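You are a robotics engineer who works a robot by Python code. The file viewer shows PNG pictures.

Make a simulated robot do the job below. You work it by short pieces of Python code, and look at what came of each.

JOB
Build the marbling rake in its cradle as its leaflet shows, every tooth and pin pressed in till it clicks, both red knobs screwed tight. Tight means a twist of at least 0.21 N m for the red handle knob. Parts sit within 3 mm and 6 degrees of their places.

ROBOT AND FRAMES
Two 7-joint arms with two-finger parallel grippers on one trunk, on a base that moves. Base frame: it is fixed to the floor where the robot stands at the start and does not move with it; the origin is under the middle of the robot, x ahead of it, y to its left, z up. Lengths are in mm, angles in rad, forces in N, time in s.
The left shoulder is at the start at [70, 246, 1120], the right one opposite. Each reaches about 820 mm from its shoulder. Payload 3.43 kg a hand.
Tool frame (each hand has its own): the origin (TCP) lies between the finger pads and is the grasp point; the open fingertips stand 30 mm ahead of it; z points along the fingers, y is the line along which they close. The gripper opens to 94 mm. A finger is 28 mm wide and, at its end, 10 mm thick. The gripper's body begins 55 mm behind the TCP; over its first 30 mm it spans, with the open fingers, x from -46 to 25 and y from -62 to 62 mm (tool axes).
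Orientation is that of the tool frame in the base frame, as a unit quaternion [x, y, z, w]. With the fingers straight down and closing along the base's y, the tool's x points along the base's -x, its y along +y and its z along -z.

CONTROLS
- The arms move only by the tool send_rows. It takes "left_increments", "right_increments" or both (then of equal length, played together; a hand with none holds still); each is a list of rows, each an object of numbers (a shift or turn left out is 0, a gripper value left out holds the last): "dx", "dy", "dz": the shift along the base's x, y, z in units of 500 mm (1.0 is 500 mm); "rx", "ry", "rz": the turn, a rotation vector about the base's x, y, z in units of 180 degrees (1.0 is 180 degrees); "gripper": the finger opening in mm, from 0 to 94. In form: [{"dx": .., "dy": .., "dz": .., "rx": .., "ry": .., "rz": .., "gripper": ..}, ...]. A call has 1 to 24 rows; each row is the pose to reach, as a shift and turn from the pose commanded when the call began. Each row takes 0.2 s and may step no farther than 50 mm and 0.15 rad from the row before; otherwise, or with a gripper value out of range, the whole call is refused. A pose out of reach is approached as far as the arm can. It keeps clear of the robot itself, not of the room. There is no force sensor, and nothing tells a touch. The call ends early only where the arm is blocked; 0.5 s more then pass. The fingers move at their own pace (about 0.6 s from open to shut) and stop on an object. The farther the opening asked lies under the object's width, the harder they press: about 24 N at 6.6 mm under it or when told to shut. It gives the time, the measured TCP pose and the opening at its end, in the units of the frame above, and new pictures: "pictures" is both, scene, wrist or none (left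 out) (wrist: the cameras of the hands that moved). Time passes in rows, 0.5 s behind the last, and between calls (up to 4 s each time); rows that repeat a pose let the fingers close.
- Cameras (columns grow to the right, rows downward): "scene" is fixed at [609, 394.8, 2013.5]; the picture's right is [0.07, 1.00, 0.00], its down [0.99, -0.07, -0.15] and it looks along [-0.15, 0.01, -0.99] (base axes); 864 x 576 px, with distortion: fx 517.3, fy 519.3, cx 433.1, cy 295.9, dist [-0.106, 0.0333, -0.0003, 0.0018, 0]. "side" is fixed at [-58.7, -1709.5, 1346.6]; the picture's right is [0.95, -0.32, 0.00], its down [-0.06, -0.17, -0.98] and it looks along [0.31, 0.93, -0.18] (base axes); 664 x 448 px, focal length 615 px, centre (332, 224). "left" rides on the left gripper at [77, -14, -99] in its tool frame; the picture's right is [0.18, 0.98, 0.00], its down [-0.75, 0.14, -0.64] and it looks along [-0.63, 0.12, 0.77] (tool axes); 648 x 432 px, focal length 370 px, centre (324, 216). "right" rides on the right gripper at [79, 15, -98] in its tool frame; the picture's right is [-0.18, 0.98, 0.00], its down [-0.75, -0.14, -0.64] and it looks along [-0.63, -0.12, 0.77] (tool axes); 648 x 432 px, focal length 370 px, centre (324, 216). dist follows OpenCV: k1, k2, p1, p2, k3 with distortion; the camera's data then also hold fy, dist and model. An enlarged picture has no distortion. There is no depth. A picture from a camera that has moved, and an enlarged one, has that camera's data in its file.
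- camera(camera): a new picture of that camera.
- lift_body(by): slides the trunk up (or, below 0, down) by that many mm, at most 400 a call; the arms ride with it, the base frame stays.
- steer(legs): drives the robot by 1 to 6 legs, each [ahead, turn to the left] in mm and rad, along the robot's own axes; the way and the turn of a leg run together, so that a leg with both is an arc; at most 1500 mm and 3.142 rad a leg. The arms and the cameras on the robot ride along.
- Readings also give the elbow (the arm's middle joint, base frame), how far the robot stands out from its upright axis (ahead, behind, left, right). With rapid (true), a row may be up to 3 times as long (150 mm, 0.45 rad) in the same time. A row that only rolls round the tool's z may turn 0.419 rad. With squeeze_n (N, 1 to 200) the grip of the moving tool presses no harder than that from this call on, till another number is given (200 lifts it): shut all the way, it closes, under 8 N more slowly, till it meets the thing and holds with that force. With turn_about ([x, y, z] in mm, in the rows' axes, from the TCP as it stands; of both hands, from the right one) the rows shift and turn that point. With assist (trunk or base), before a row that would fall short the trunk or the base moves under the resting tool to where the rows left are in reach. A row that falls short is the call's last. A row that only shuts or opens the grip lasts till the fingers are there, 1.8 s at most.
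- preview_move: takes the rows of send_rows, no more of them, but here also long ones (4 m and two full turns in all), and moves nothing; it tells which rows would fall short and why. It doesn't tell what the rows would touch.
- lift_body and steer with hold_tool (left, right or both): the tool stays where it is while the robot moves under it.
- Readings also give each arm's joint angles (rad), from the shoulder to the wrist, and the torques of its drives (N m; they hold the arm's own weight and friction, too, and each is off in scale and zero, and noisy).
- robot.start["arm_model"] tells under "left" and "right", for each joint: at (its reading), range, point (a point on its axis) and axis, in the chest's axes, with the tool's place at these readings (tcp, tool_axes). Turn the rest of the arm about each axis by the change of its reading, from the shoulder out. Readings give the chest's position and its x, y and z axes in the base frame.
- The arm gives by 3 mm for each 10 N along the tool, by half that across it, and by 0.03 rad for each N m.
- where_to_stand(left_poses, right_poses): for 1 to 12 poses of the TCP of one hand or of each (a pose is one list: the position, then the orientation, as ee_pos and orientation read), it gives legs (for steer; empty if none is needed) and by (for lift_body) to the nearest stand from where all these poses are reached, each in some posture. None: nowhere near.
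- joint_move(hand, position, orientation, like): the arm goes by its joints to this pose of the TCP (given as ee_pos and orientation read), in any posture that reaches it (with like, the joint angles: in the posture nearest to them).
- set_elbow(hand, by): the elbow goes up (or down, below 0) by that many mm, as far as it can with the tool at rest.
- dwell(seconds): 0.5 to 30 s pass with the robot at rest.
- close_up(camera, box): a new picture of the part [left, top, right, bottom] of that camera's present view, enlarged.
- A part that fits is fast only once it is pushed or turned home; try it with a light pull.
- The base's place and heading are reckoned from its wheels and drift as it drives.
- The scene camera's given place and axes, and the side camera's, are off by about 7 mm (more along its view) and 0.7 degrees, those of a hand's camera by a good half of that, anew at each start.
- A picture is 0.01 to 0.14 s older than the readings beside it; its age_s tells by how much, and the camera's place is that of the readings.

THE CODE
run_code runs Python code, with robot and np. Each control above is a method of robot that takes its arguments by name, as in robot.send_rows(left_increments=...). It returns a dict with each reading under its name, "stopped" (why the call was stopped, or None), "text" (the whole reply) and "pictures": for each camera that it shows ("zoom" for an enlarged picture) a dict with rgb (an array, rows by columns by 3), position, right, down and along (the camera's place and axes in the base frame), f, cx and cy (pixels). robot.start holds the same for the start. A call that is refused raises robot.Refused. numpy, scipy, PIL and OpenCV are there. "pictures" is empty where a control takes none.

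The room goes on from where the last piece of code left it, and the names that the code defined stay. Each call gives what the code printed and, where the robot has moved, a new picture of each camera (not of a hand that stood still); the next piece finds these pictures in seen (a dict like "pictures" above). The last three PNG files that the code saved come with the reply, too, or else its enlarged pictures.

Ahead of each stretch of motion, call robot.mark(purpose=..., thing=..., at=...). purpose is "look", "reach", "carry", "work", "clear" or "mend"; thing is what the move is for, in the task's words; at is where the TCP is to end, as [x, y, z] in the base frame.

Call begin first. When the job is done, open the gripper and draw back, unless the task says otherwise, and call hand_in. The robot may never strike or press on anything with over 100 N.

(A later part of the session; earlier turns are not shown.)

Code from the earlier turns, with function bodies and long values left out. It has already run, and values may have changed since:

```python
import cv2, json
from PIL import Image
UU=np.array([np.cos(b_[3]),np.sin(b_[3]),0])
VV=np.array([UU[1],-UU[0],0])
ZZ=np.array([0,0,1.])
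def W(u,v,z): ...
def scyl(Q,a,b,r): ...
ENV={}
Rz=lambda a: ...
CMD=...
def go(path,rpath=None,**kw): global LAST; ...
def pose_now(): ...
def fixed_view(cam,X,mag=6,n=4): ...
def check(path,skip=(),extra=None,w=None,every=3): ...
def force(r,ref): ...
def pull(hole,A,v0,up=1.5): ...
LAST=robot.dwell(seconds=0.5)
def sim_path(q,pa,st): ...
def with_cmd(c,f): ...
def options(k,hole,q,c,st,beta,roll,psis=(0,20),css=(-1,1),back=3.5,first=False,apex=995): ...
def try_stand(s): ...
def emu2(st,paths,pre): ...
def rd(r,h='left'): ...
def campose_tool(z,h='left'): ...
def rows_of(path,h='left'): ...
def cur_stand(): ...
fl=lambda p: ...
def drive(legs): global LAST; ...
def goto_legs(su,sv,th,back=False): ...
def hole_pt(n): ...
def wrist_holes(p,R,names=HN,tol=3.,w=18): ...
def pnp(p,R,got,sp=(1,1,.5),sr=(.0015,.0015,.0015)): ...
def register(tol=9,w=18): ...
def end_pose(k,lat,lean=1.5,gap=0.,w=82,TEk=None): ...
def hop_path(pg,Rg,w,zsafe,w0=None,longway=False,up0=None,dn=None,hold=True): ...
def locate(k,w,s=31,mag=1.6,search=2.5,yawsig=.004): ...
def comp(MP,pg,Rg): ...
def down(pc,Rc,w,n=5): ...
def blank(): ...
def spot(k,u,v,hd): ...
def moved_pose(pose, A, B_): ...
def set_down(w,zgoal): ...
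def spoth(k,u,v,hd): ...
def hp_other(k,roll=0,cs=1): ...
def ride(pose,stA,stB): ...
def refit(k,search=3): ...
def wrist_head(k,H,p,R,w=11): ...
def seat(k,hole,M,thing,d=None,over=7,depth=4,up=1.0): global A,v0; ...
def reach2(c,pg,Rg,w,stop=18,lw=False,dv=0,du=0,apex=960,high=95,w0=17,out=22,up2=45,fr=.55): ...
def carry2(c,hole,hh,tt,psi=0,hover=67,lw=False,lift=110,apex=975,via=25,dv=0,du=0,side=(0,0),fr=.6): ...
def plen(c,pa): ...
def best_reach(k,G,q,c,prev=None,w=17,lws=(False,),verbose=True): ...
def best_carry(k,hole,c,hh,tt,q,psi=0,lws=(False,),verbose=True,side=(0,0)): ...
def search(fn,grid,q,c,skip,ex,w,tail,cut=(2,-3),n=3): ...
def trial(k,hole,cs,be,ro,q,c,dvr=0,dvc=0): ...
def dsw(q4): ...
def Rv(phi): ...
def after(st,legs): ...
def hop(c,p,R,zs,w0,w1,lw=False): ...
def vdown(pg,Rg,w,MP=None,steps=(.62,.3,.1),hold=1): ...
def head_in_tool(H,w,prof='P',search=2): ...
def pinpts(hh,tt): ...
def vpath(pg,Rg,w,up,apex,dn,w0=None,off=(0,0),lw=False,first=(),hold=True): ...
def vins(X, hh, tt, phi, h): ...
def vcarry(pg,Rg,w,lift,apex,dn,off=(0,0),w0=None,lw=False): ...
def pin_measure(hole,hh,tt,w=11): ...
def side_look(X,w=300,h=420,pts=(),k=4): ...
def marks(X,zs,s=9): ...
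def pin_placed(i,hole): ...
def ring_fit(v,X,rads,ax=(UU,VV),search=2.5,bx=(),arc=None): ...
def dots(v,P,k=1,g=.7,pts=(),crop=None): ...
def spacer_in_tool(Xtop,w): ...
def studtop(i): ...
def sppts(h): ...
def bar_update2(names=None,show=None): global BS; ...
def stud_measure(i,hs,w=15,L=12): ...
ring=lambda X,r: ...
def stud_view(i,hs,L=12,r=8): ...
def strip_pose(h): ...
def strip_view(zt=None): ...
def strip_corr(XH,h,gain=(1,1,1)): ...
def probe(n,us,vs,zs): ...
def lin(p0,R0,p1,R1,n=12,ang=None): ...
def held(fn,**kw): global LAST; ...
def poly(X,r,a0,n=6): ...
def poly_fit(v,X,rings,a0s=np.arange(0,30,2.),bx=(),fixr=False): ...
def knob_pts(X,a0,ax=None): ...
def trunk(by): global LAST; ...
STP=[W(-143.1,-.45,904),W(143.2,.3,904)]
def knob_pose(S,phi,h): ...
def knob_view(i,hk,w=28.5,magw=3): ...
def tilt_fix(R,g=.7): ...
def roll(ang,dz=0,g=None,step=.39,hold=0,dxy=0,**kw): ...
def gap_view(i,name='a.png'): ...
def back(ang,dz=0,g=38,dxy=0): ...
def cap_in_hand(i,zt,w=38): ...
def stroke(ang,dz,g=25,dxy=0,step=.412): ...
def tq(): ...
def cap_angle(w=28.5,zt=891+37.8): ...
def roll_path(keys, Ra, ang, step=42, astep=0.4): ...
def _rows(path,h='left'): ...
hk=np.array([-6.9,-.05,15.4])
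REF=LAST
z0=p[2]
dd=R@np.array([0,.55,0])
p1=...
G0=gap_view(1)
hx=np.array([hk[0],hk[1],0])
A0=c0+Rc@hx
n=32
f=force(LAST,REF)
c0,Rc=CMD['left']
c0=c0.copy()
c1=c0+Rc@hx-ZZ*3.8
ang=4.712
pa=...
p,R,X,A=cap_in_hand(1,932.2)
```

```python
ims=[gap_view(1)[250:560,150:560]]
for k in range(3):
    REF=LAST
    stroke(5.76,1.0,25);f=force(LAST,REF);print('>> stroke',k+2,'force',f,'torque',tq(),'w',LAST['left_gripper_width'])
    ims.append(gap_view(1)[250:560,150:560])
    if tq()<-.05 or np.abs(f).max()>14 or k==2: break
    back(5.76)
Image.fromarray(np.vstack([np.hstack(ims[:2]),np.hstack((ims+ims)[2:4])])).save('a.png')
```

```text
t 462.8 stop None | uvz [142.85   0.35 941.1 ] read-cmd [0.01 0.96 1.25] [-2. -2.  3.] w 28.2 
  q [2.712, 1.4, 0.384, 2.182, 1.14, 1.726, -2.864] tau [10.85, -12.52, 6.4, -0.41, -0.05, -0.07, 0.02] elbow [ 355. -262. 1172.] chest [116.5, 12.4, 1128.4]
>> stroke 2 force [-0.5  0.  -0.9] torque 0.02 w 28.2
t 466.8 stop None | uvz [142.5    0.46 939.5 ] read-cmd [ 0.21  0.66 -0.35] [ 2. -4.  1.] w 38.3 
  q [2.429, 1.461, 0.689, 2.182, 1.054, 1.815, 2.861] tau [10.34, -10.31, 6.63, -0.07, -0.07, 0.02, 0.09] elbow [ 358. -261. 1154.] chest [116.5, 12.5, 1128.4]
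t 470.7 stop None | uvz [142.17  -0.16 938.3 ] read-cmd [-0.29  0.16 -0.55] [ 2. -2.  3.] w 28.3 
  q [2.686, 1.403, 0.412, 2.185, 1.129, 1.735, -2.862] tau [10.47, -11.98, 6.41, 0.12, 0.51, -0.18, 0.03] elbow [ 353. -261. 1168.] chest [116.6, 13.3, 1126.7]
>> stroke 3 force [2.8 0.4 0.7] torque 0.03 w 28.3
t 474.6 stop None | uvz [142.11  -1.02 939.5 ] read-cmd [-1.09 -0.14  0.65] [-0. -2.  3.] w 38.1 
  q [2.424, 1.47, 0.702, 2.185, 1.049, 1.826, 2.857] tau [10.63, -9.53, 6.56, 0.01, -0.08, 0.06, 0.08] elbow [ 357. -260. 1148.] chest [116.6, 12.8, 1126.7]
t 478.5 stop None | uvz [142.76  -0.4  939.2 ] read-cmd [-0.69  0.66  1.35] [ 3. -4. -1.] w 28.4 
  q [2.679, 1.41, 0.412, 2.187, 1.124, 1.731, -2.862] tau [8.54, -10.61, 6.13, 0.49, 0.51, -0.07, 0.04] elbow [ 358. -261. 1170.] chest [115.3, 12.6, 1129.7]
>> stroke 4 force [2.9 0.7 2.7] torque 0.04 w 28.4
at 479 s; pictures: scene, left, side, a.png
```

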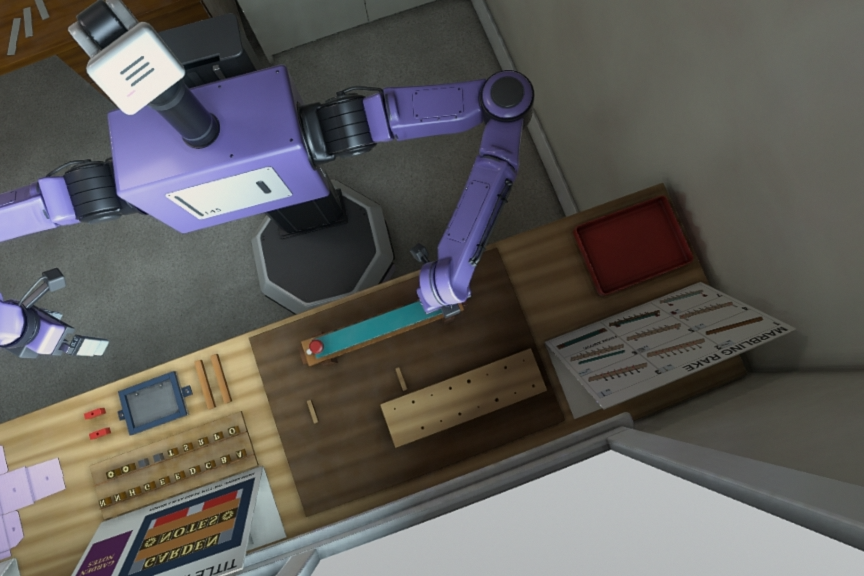

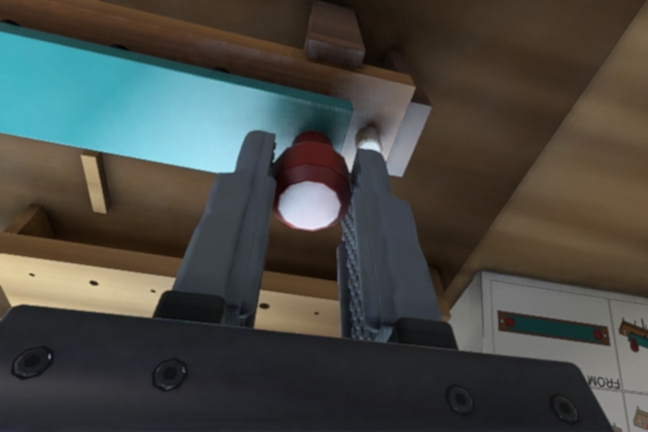

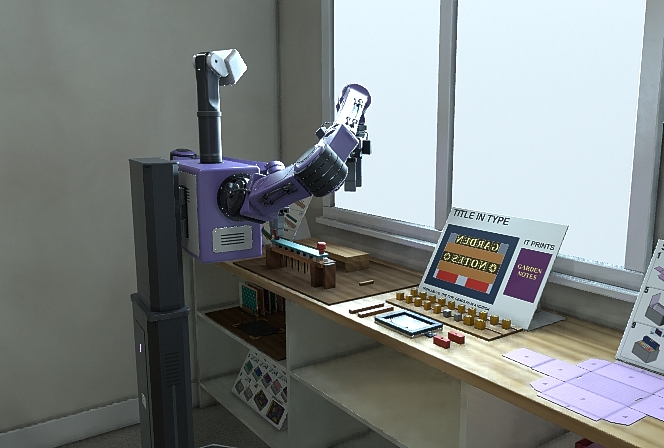

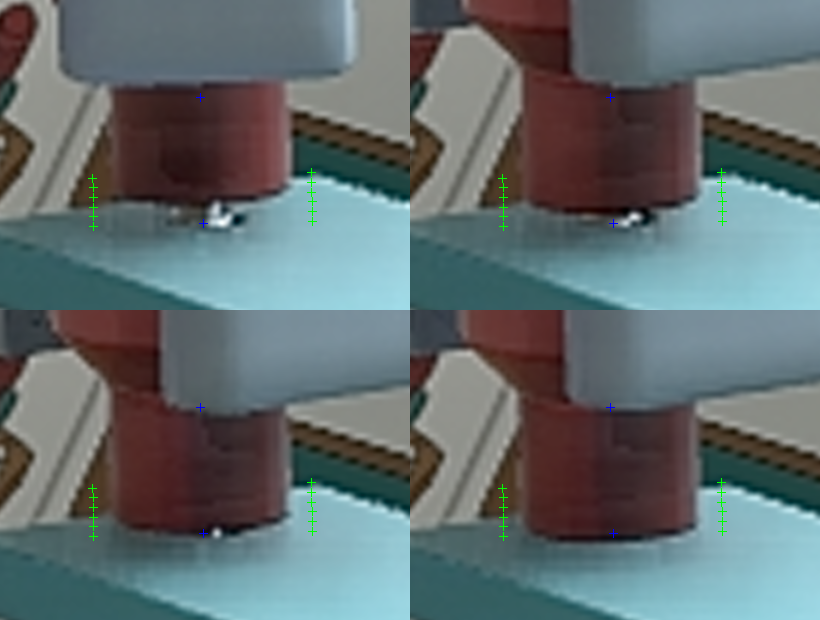

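```python
back(5.76);REF=LAST
stroke(3.65,.55,0);tot=3.65;print('>>',tot,'torque',tq(),'w',LAST['left_gripper_width'],'force',force(LAST,REF))
B_=cap_angle()
Image.fromarray(np.hstack([B_,gap_view(1)])).save('a.png')
```

```text
t 482.4 stop None | uvz [141.1   -0.79 937.6 ] read-cmd [-0.59 -1.04 -0.25] [0. 0. 3.] w 38.3 
  q [2.403, 1.463, 0.705, 2.182, 1.049, 1.806, 2.868] tau [9.95, -9.19, 6.46, 0.03, 0.03, -0.03, 0.1] elbow [ 358. -259. 1153.] chest [115.6, 12.2, 1129.7]
t 485.3 stop None | uvz [141.45  -0.9  937.1 ] read-cmd [-0.79 -0.74 -0.2 ] [ 3.  1. 12.] w 27.9 
  q [2.578, 1.431, 0.517, 2.183, 1.091, 1.763, -0.752] tau [11.24, -11.28, 7.0, 0.41, 0.38, -0.18, -0.16] elbow [ 359. -257. 1161.] chest [115.8, 12.8, 1129.7]
>> 3.65 torque -0.16 w 27.9 force [ 2.2  0.2 -1.9]
heading 146.6 knob vertex 10.8 lag 0.8 in tool [-0.94  0.23  8.75]
at 485 s; pictures: scene, left, side, a.png
```

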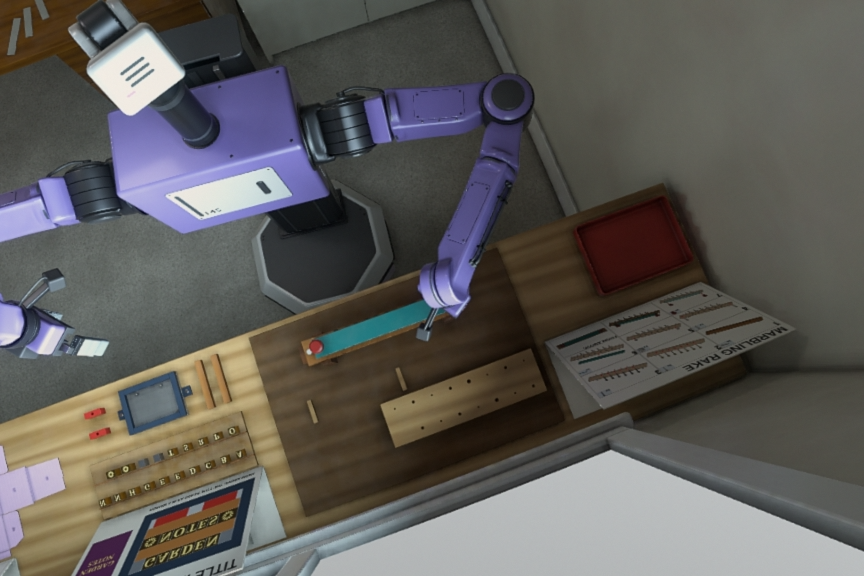

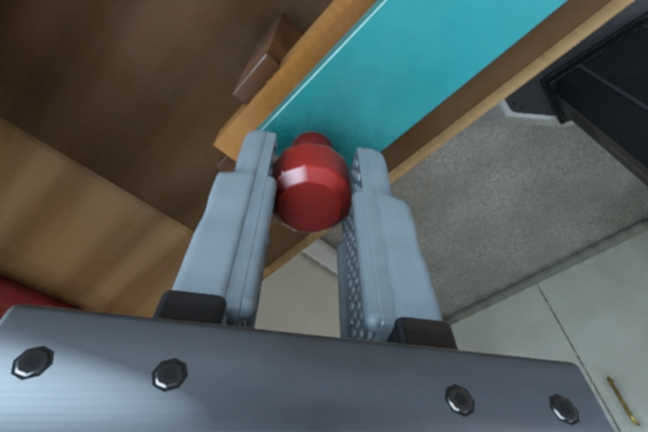

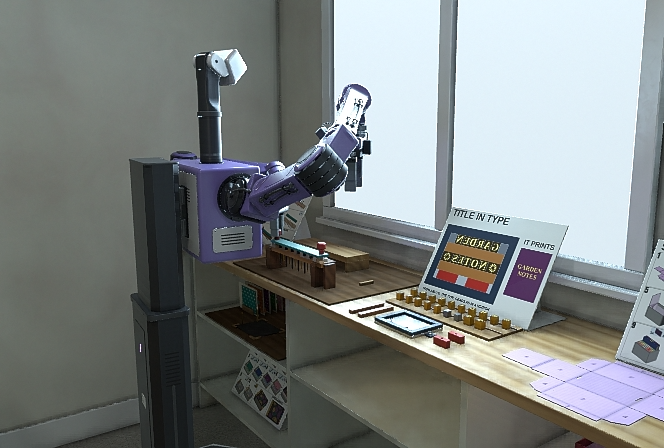

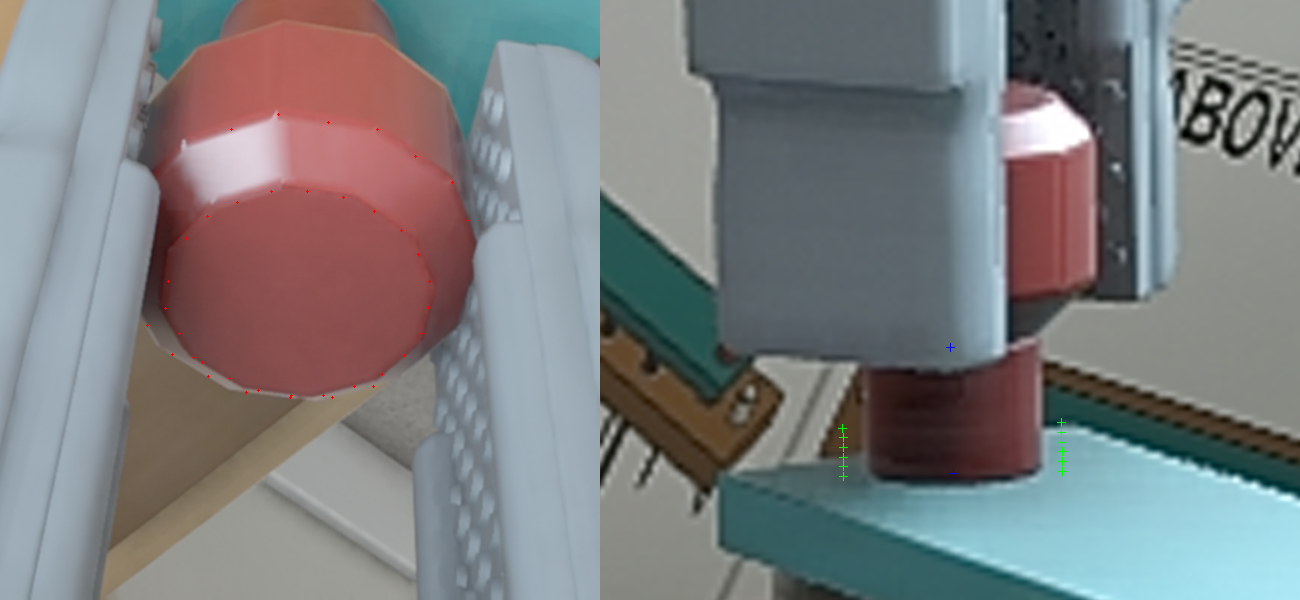

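```python
roll(.30,.03,g=0,step=.16);tot+=.3;print('>>',tot,'torque',tq(),'w',LAST['left_gripper_width'],'force',force(LAST,REF))
B_=cap_angle()
Image.fromarray(np.hstack([B_,gap_view(1)])).save('a.png')
```

```text
t 486.5 stop None | uvz [141.84   0.57 937.6 ] read-cmd [0.51 0.06 0.33] [ 2. -1. 17.] w 28.2 
  q [2.594, 1.428, 0.499, 2.182, 1.098, 1.754, -1.049] tau [11.04, -11.24, 6.47, -0.07, -0.1, -0.29, -0.2] elbow [ 358. -258. 1162.] chest [115.5, 12.2, 1129.7]
>> 3.9499999999999997 torque -0.2 w 28.2 force [ 0.6 -1.1 -0.1]
heading 163.6 knob vertex 22.7 lag 6.0 in tool [-1.3   0.24  8.84]
at 486 s; pictures: scene, left, side, a.png
```

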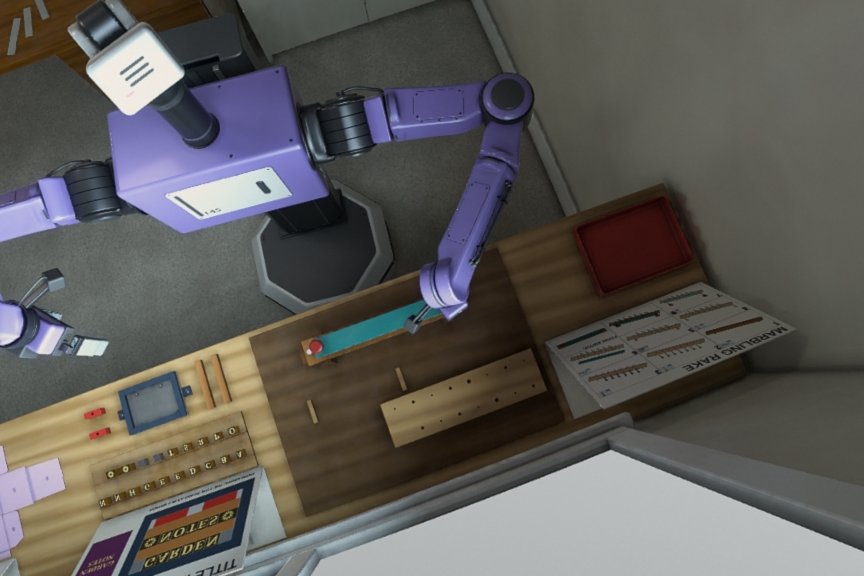

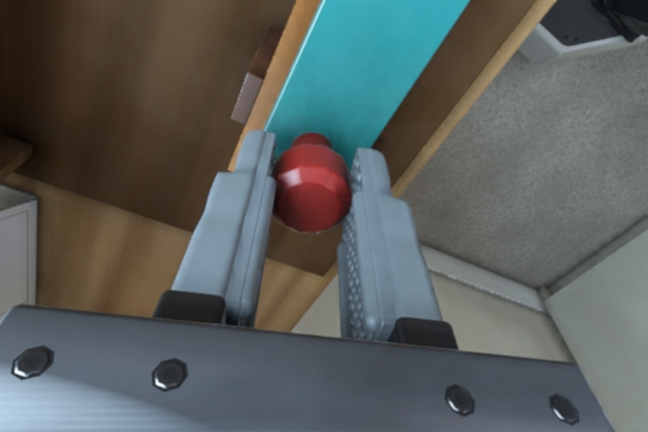

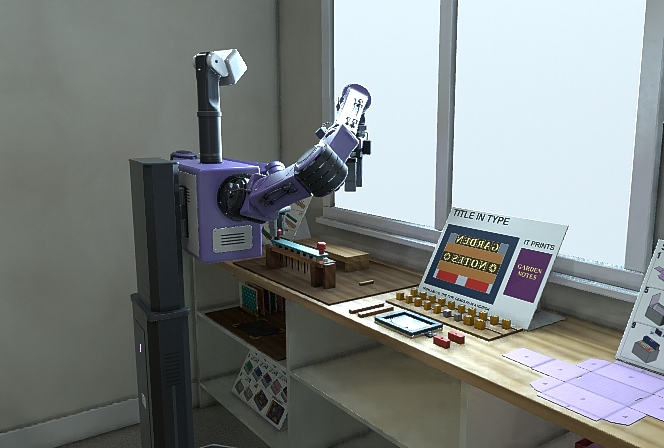

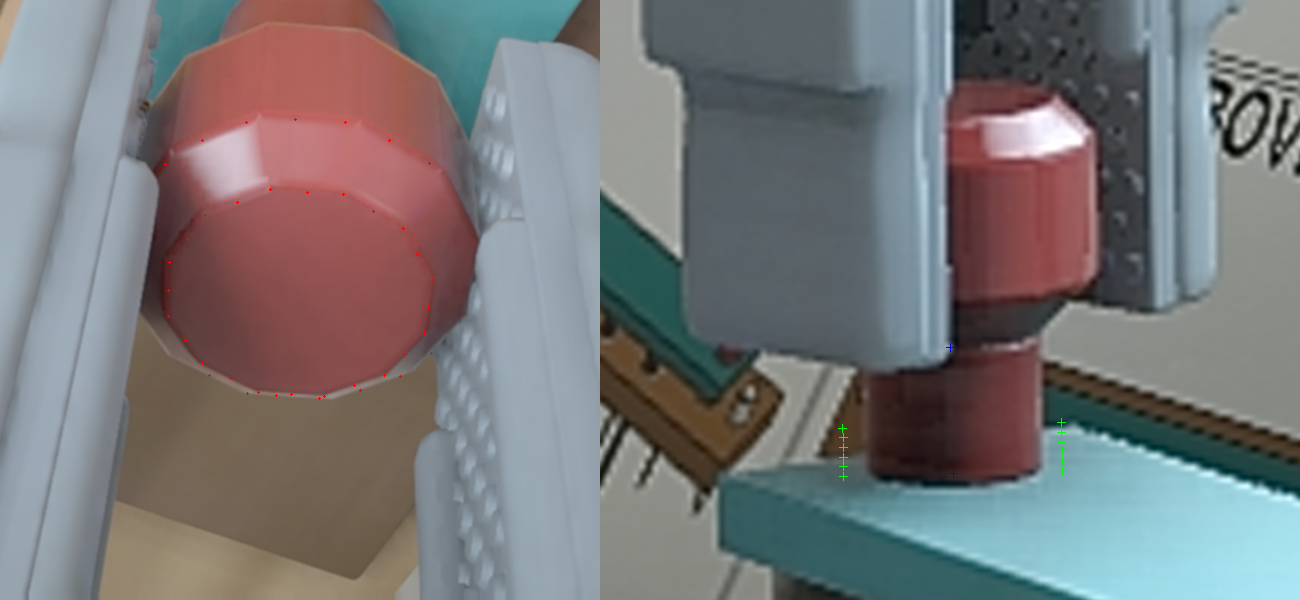

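```python
roll(.53,0,g=0,step=.14);tot+=.53;print('>>',tot,'torque',tq(),'w',LAST['left_gripper_width'],'force',force(LAST,REF))
B_=cap_angle()
Image.fromarray(np.hstack([B_,gap_view(1)])).save('a.png')
```

```text
t 488.6 stop None | uvz [141.17  -0.67 937.4 ] read-cmd [-0.49 -0.94  0.13] [ 1. -1. 13.] w 28.2 
  q [2.623, 1.431, 0.482, 2.187, 1.098, 1.766, -1.587] tau [11.36, -11.39, 6.87, 0.37, 0.25, 0.04, -0.11] elbow [ 358. -260. 1159.] chest [117.7, 12.9, 1127.7]
>> 4.4799999999999995 torque -0.11 w 28.2 force [ 0.6  0.8 -2.6]
heading -165.8 knob vertex 23.4 lag 5.8 in tool [-0.28  0.06  8.58]
at 489 s; pictures: scene, left, side, a.png
```

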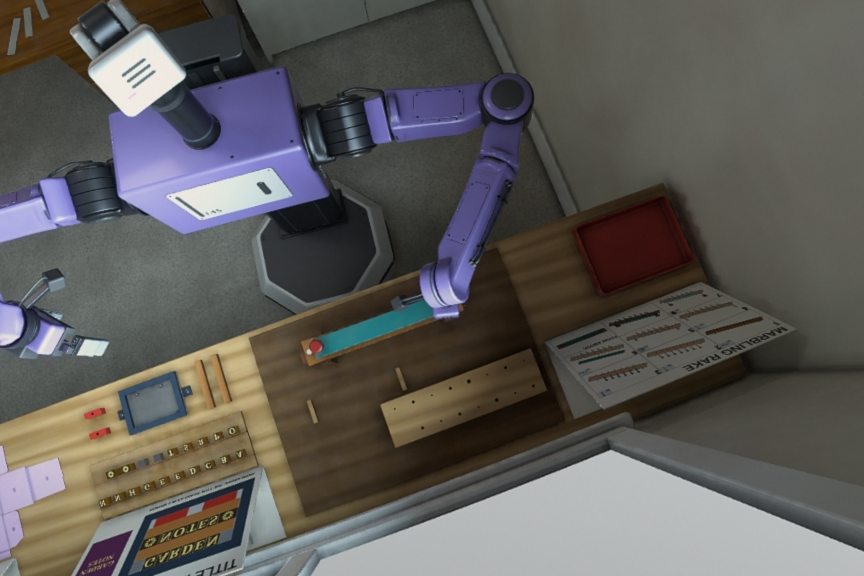

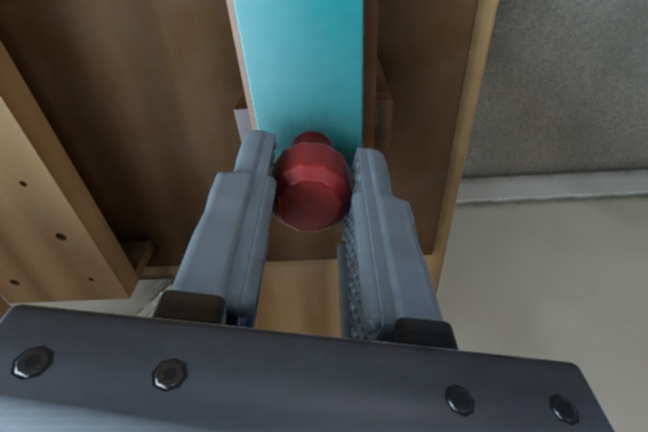

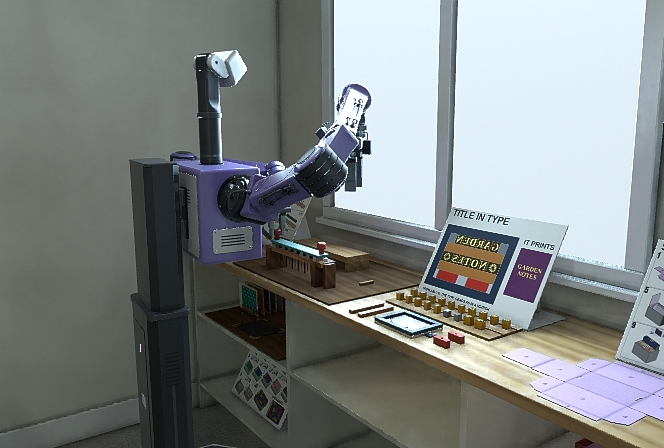

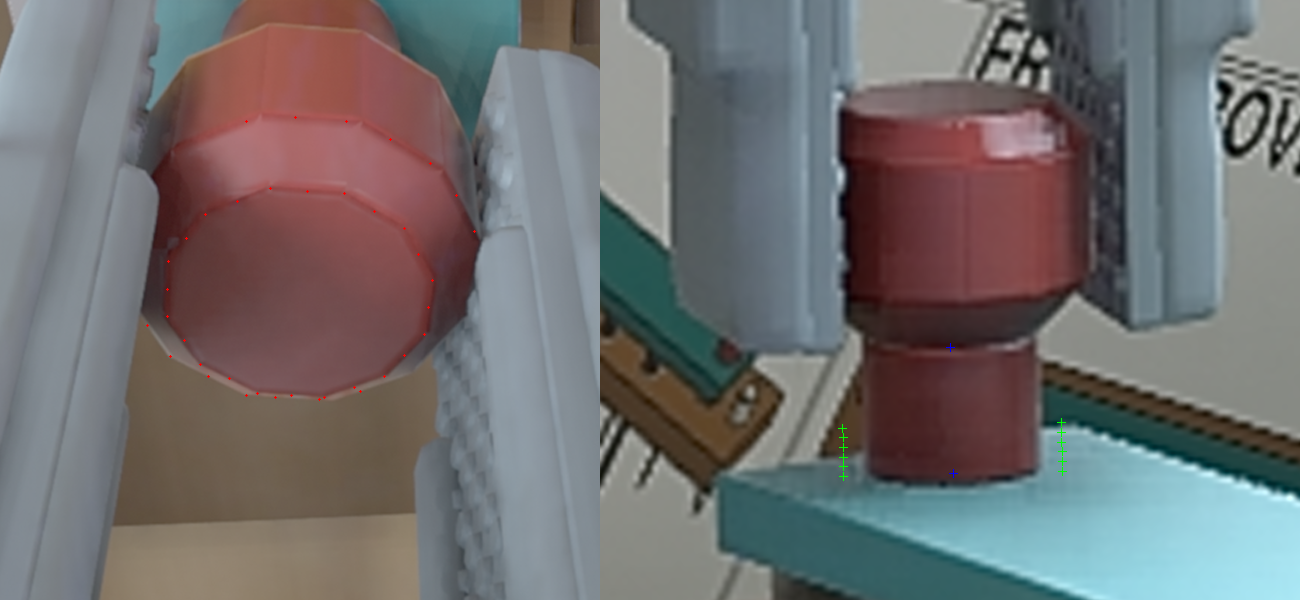

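```python
for k in ('knob1','knobstem1'): ENV.pop(k,None)
ENV['knobL']=lambda Q:scyl(Q,[142,0,891],[142,0,929],15)
c0,Rc=CMD['left'];c0=c0.copy()
pa=[(c0+ZZ*10,Rc,44),(c0+ZZ*36,Rc,56),(c0+ZZ*76+UU*6-VV*4,Rc,76),(c0+ZZ*115+UU*24-VV*18,Rc,94),(c0+ZZ*142+UU*52-VV*38,Rc,94),(c0+ZZ*154+UU*74-VV*52,Rc,94),(c0+ZZ*157+UU*80-VV*56,Rc,94)]
s=check(pa);assert 'every row' in s
robot.mark(purpose='clear',thing='finished marbling rake',at=fl(pa[-1][0]))
go([(c0,Rc,42)]);go(pa)
Xc=W(0,0,865)
vd=fixed_view('side',Xc,6,6);Image.fromarray(dots(vd,None,2,.7)).save('a.png')
vs=fixed_view('scene',W(0,0,891),4.5,4);Image.fromarray(dots(vs,None,1.6,.8)).save('b.png')
ims=[]
for i in (0,1):
    S=STP[i];vd=fixed_view('side',S-ZZ*10,6,6);ims.append(dots(vd,None,4,.75,marks(S,(-13,-21,-33),9),(S-ZZ*14,700,620)))
Image.fromarray(np.hstack(ims)).save('c.png')
```

```text
7 rows; clear: knobL:7 knobL:13 knobL:40 knobL:76 knobL:107 knobL:128 knobL:138
  sim err 0.0 min margin [0.29 0.87 1.07 0.33 1.77 0.   0.5 ] end [ 2.19  1.7   1.49  2.15  0.53  2.85 -2.5 ] [ 366.21 -311.68 1121.29]
   every row is in reach
t 489.3 stop None | uvz [143.11  -0.51 938.3 ] read-cmd [-0.89  0.96  1.03] [-1. -1.  3.] w 42.6 
  q [2.625, 1.429, 0.482, 2.187, 1.1, 1.77, -1.597] tau [10.87, -10.92, 6.55, -0.55, 0.01, 0.0, 0.04] elbow [ 356. -258. 1162.] chest [117.4, 12.7, 1127.7]
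t 491.6 stop None | uvz [ 222.47  -58.75 1096.3 ] read-cmd [-2.86 -0.29  2.03] [-3. -3.  3.] w 94.4 
  q [2.22, 1.703, 1.471, 2.15, 0.504, 2.88, -2.527] tau [6.5, -10.36, 5.64, -0.73, 0.0, 0.0, 0.05] elbow [ 367. -314. 1122.] chest [117.1, 12.7, 1130.2]
at 492 s; pictures: scene, left, side, a.png, b.png, c.png
```

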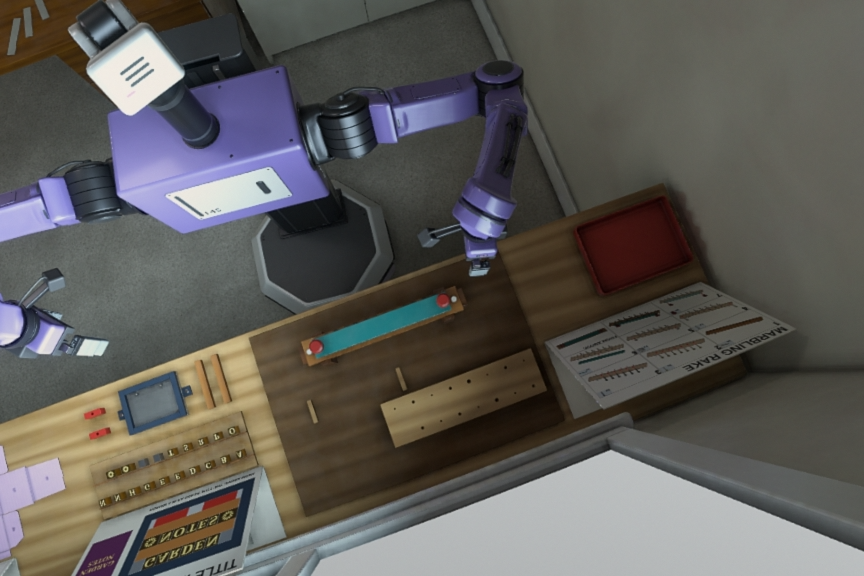

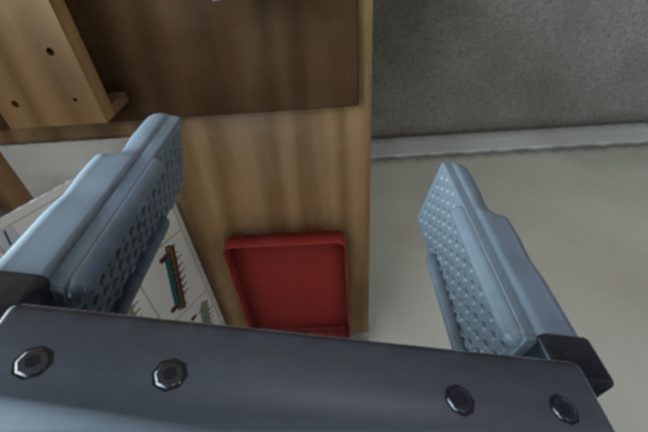

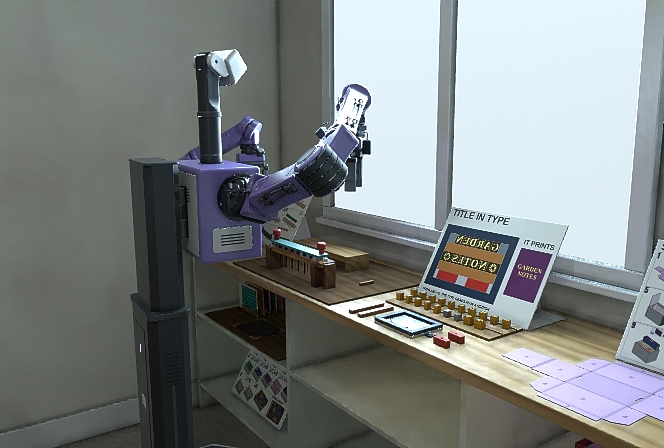

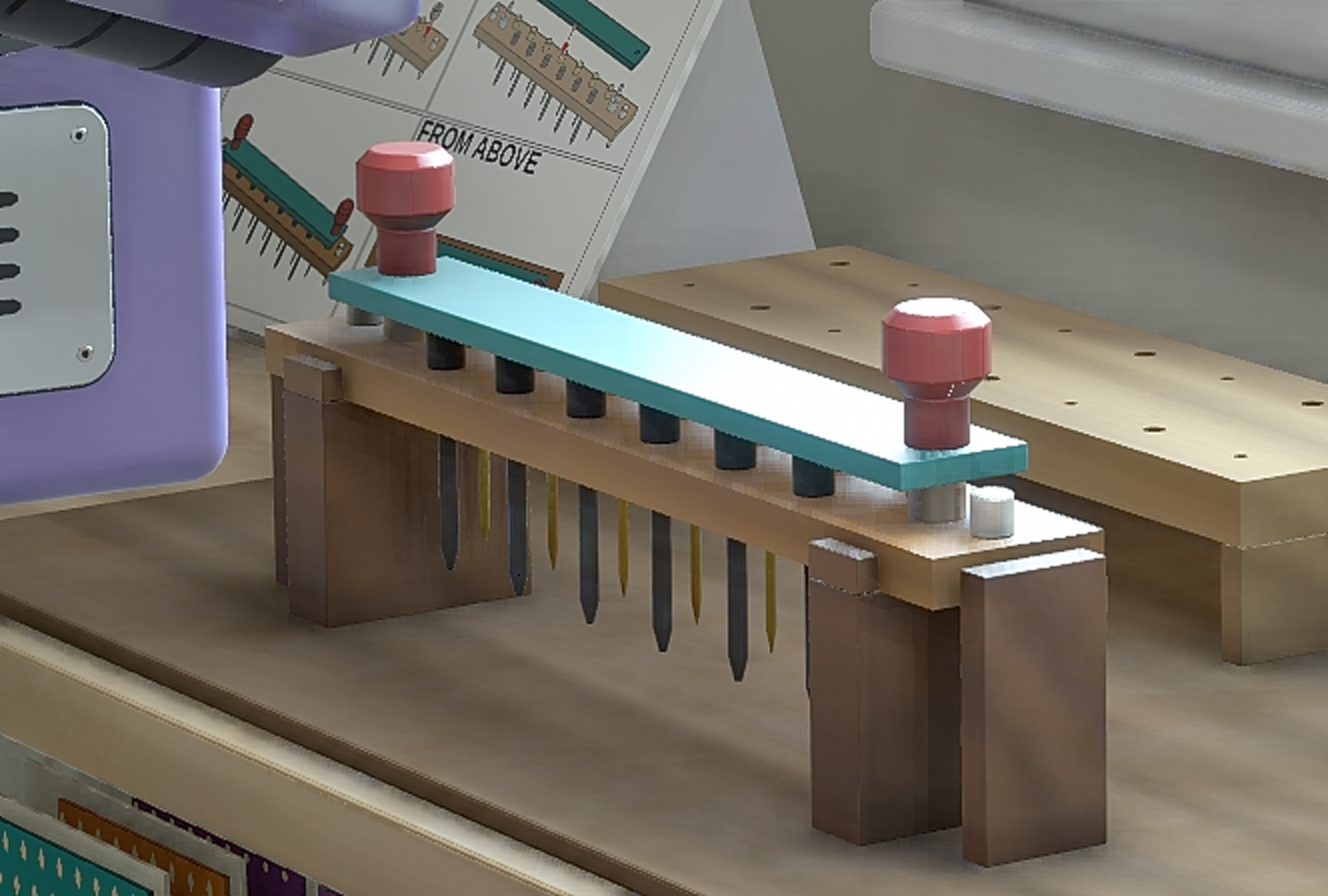

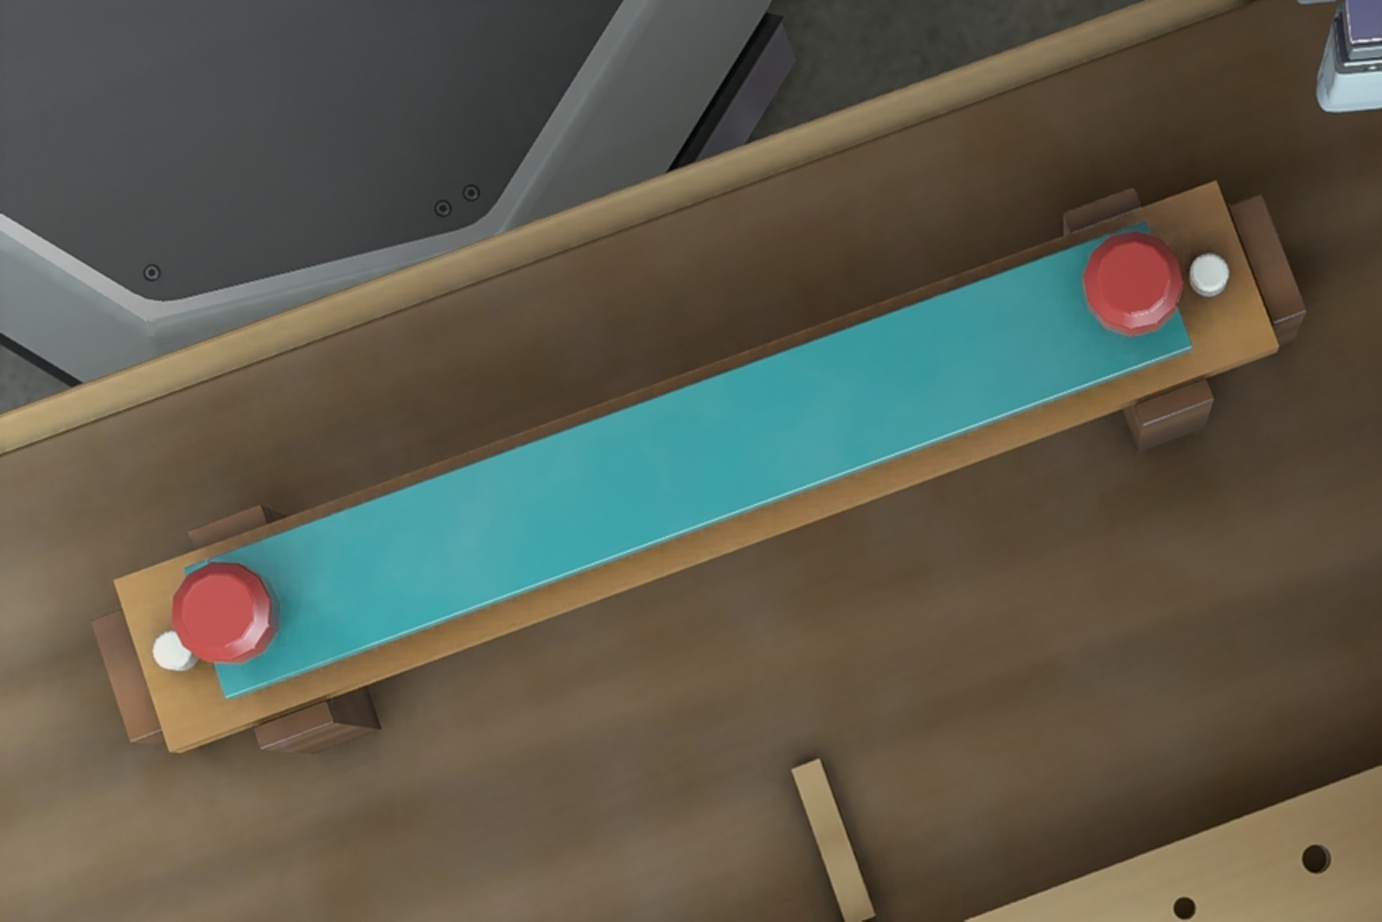

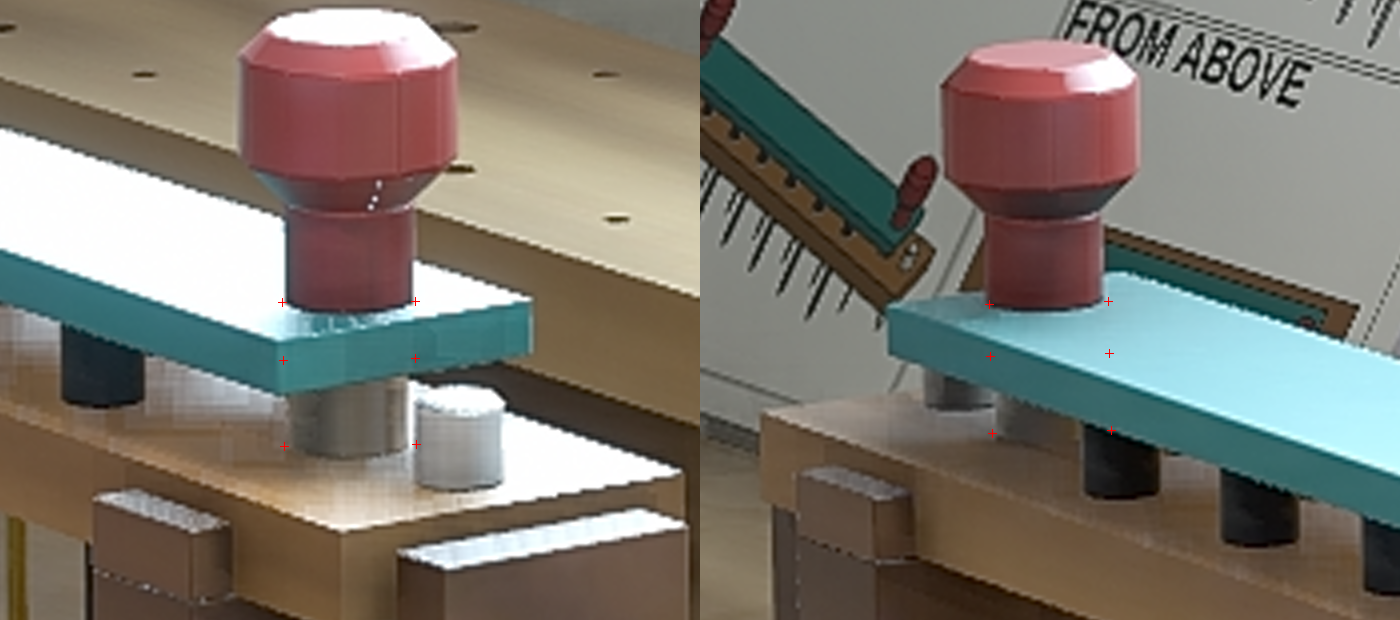

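```python
a=np.asarray(robot.start['pictures']['scene']['rgb']);b=np.asarray(robot.camera(camera='scene')['pictures']['scene']['rgb'])
Image.fromarray(cv2.resize(np.vstack([a[170:],b[170:]]),None,fx=1.5,fy=1.5,interpolation=cv2.INTER_CUBIC)).save('a.png')
```

```text
at 492 s; pictures: a.png
```

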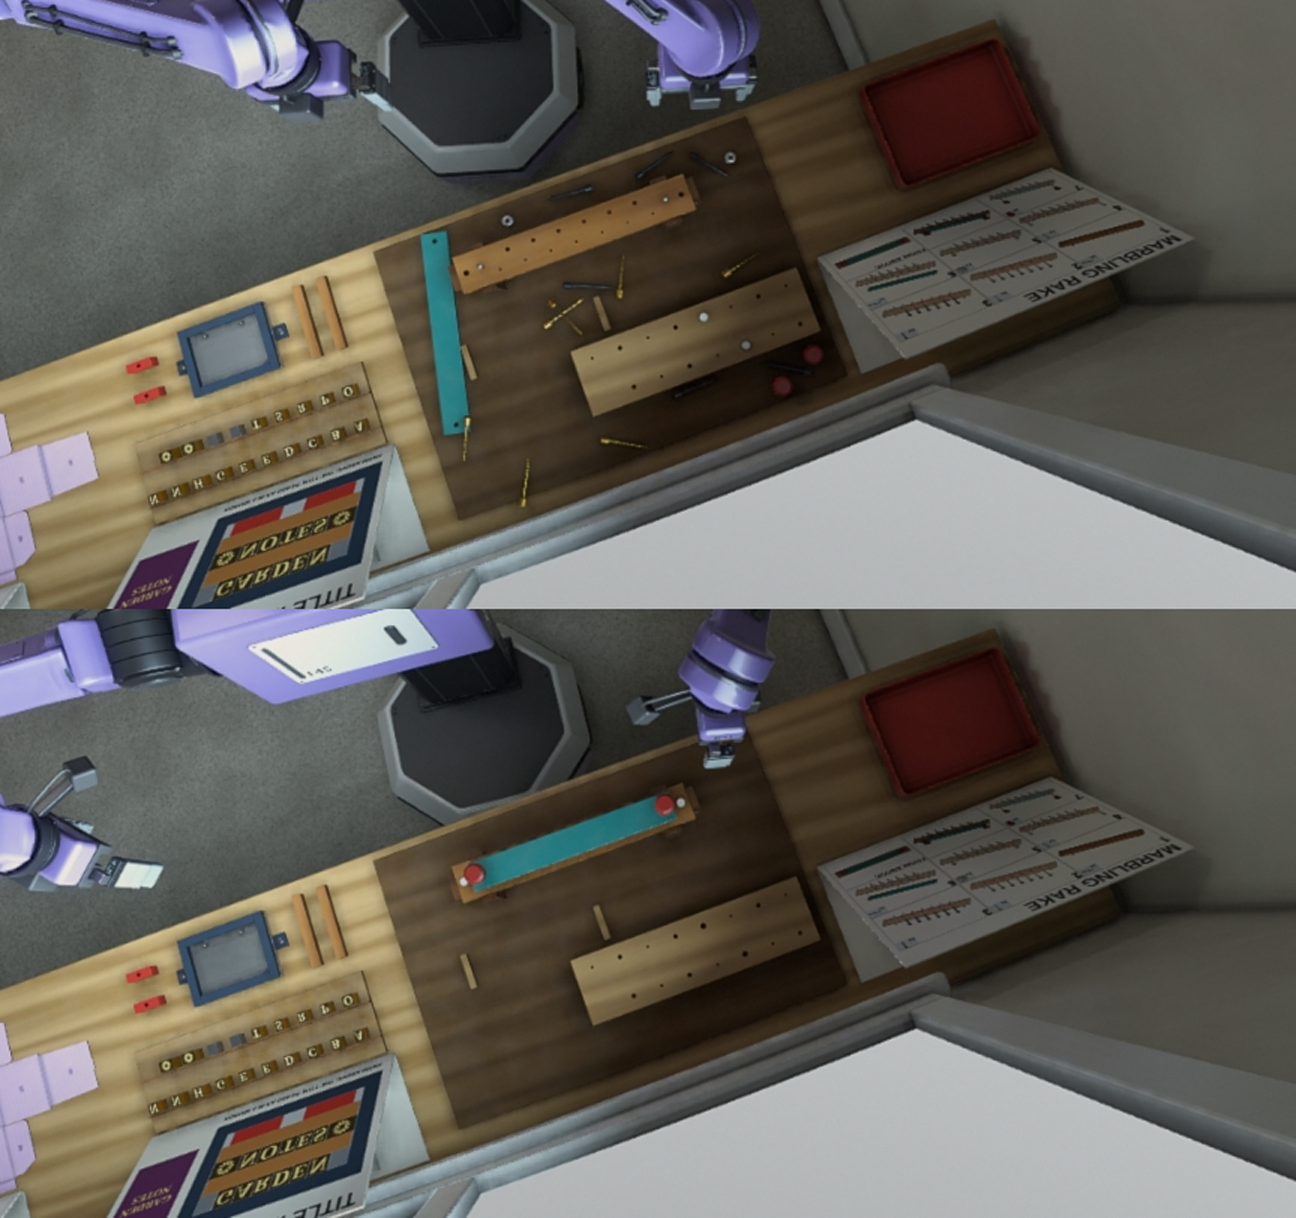

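Request:
hand_in()

```text
Handed in.
```

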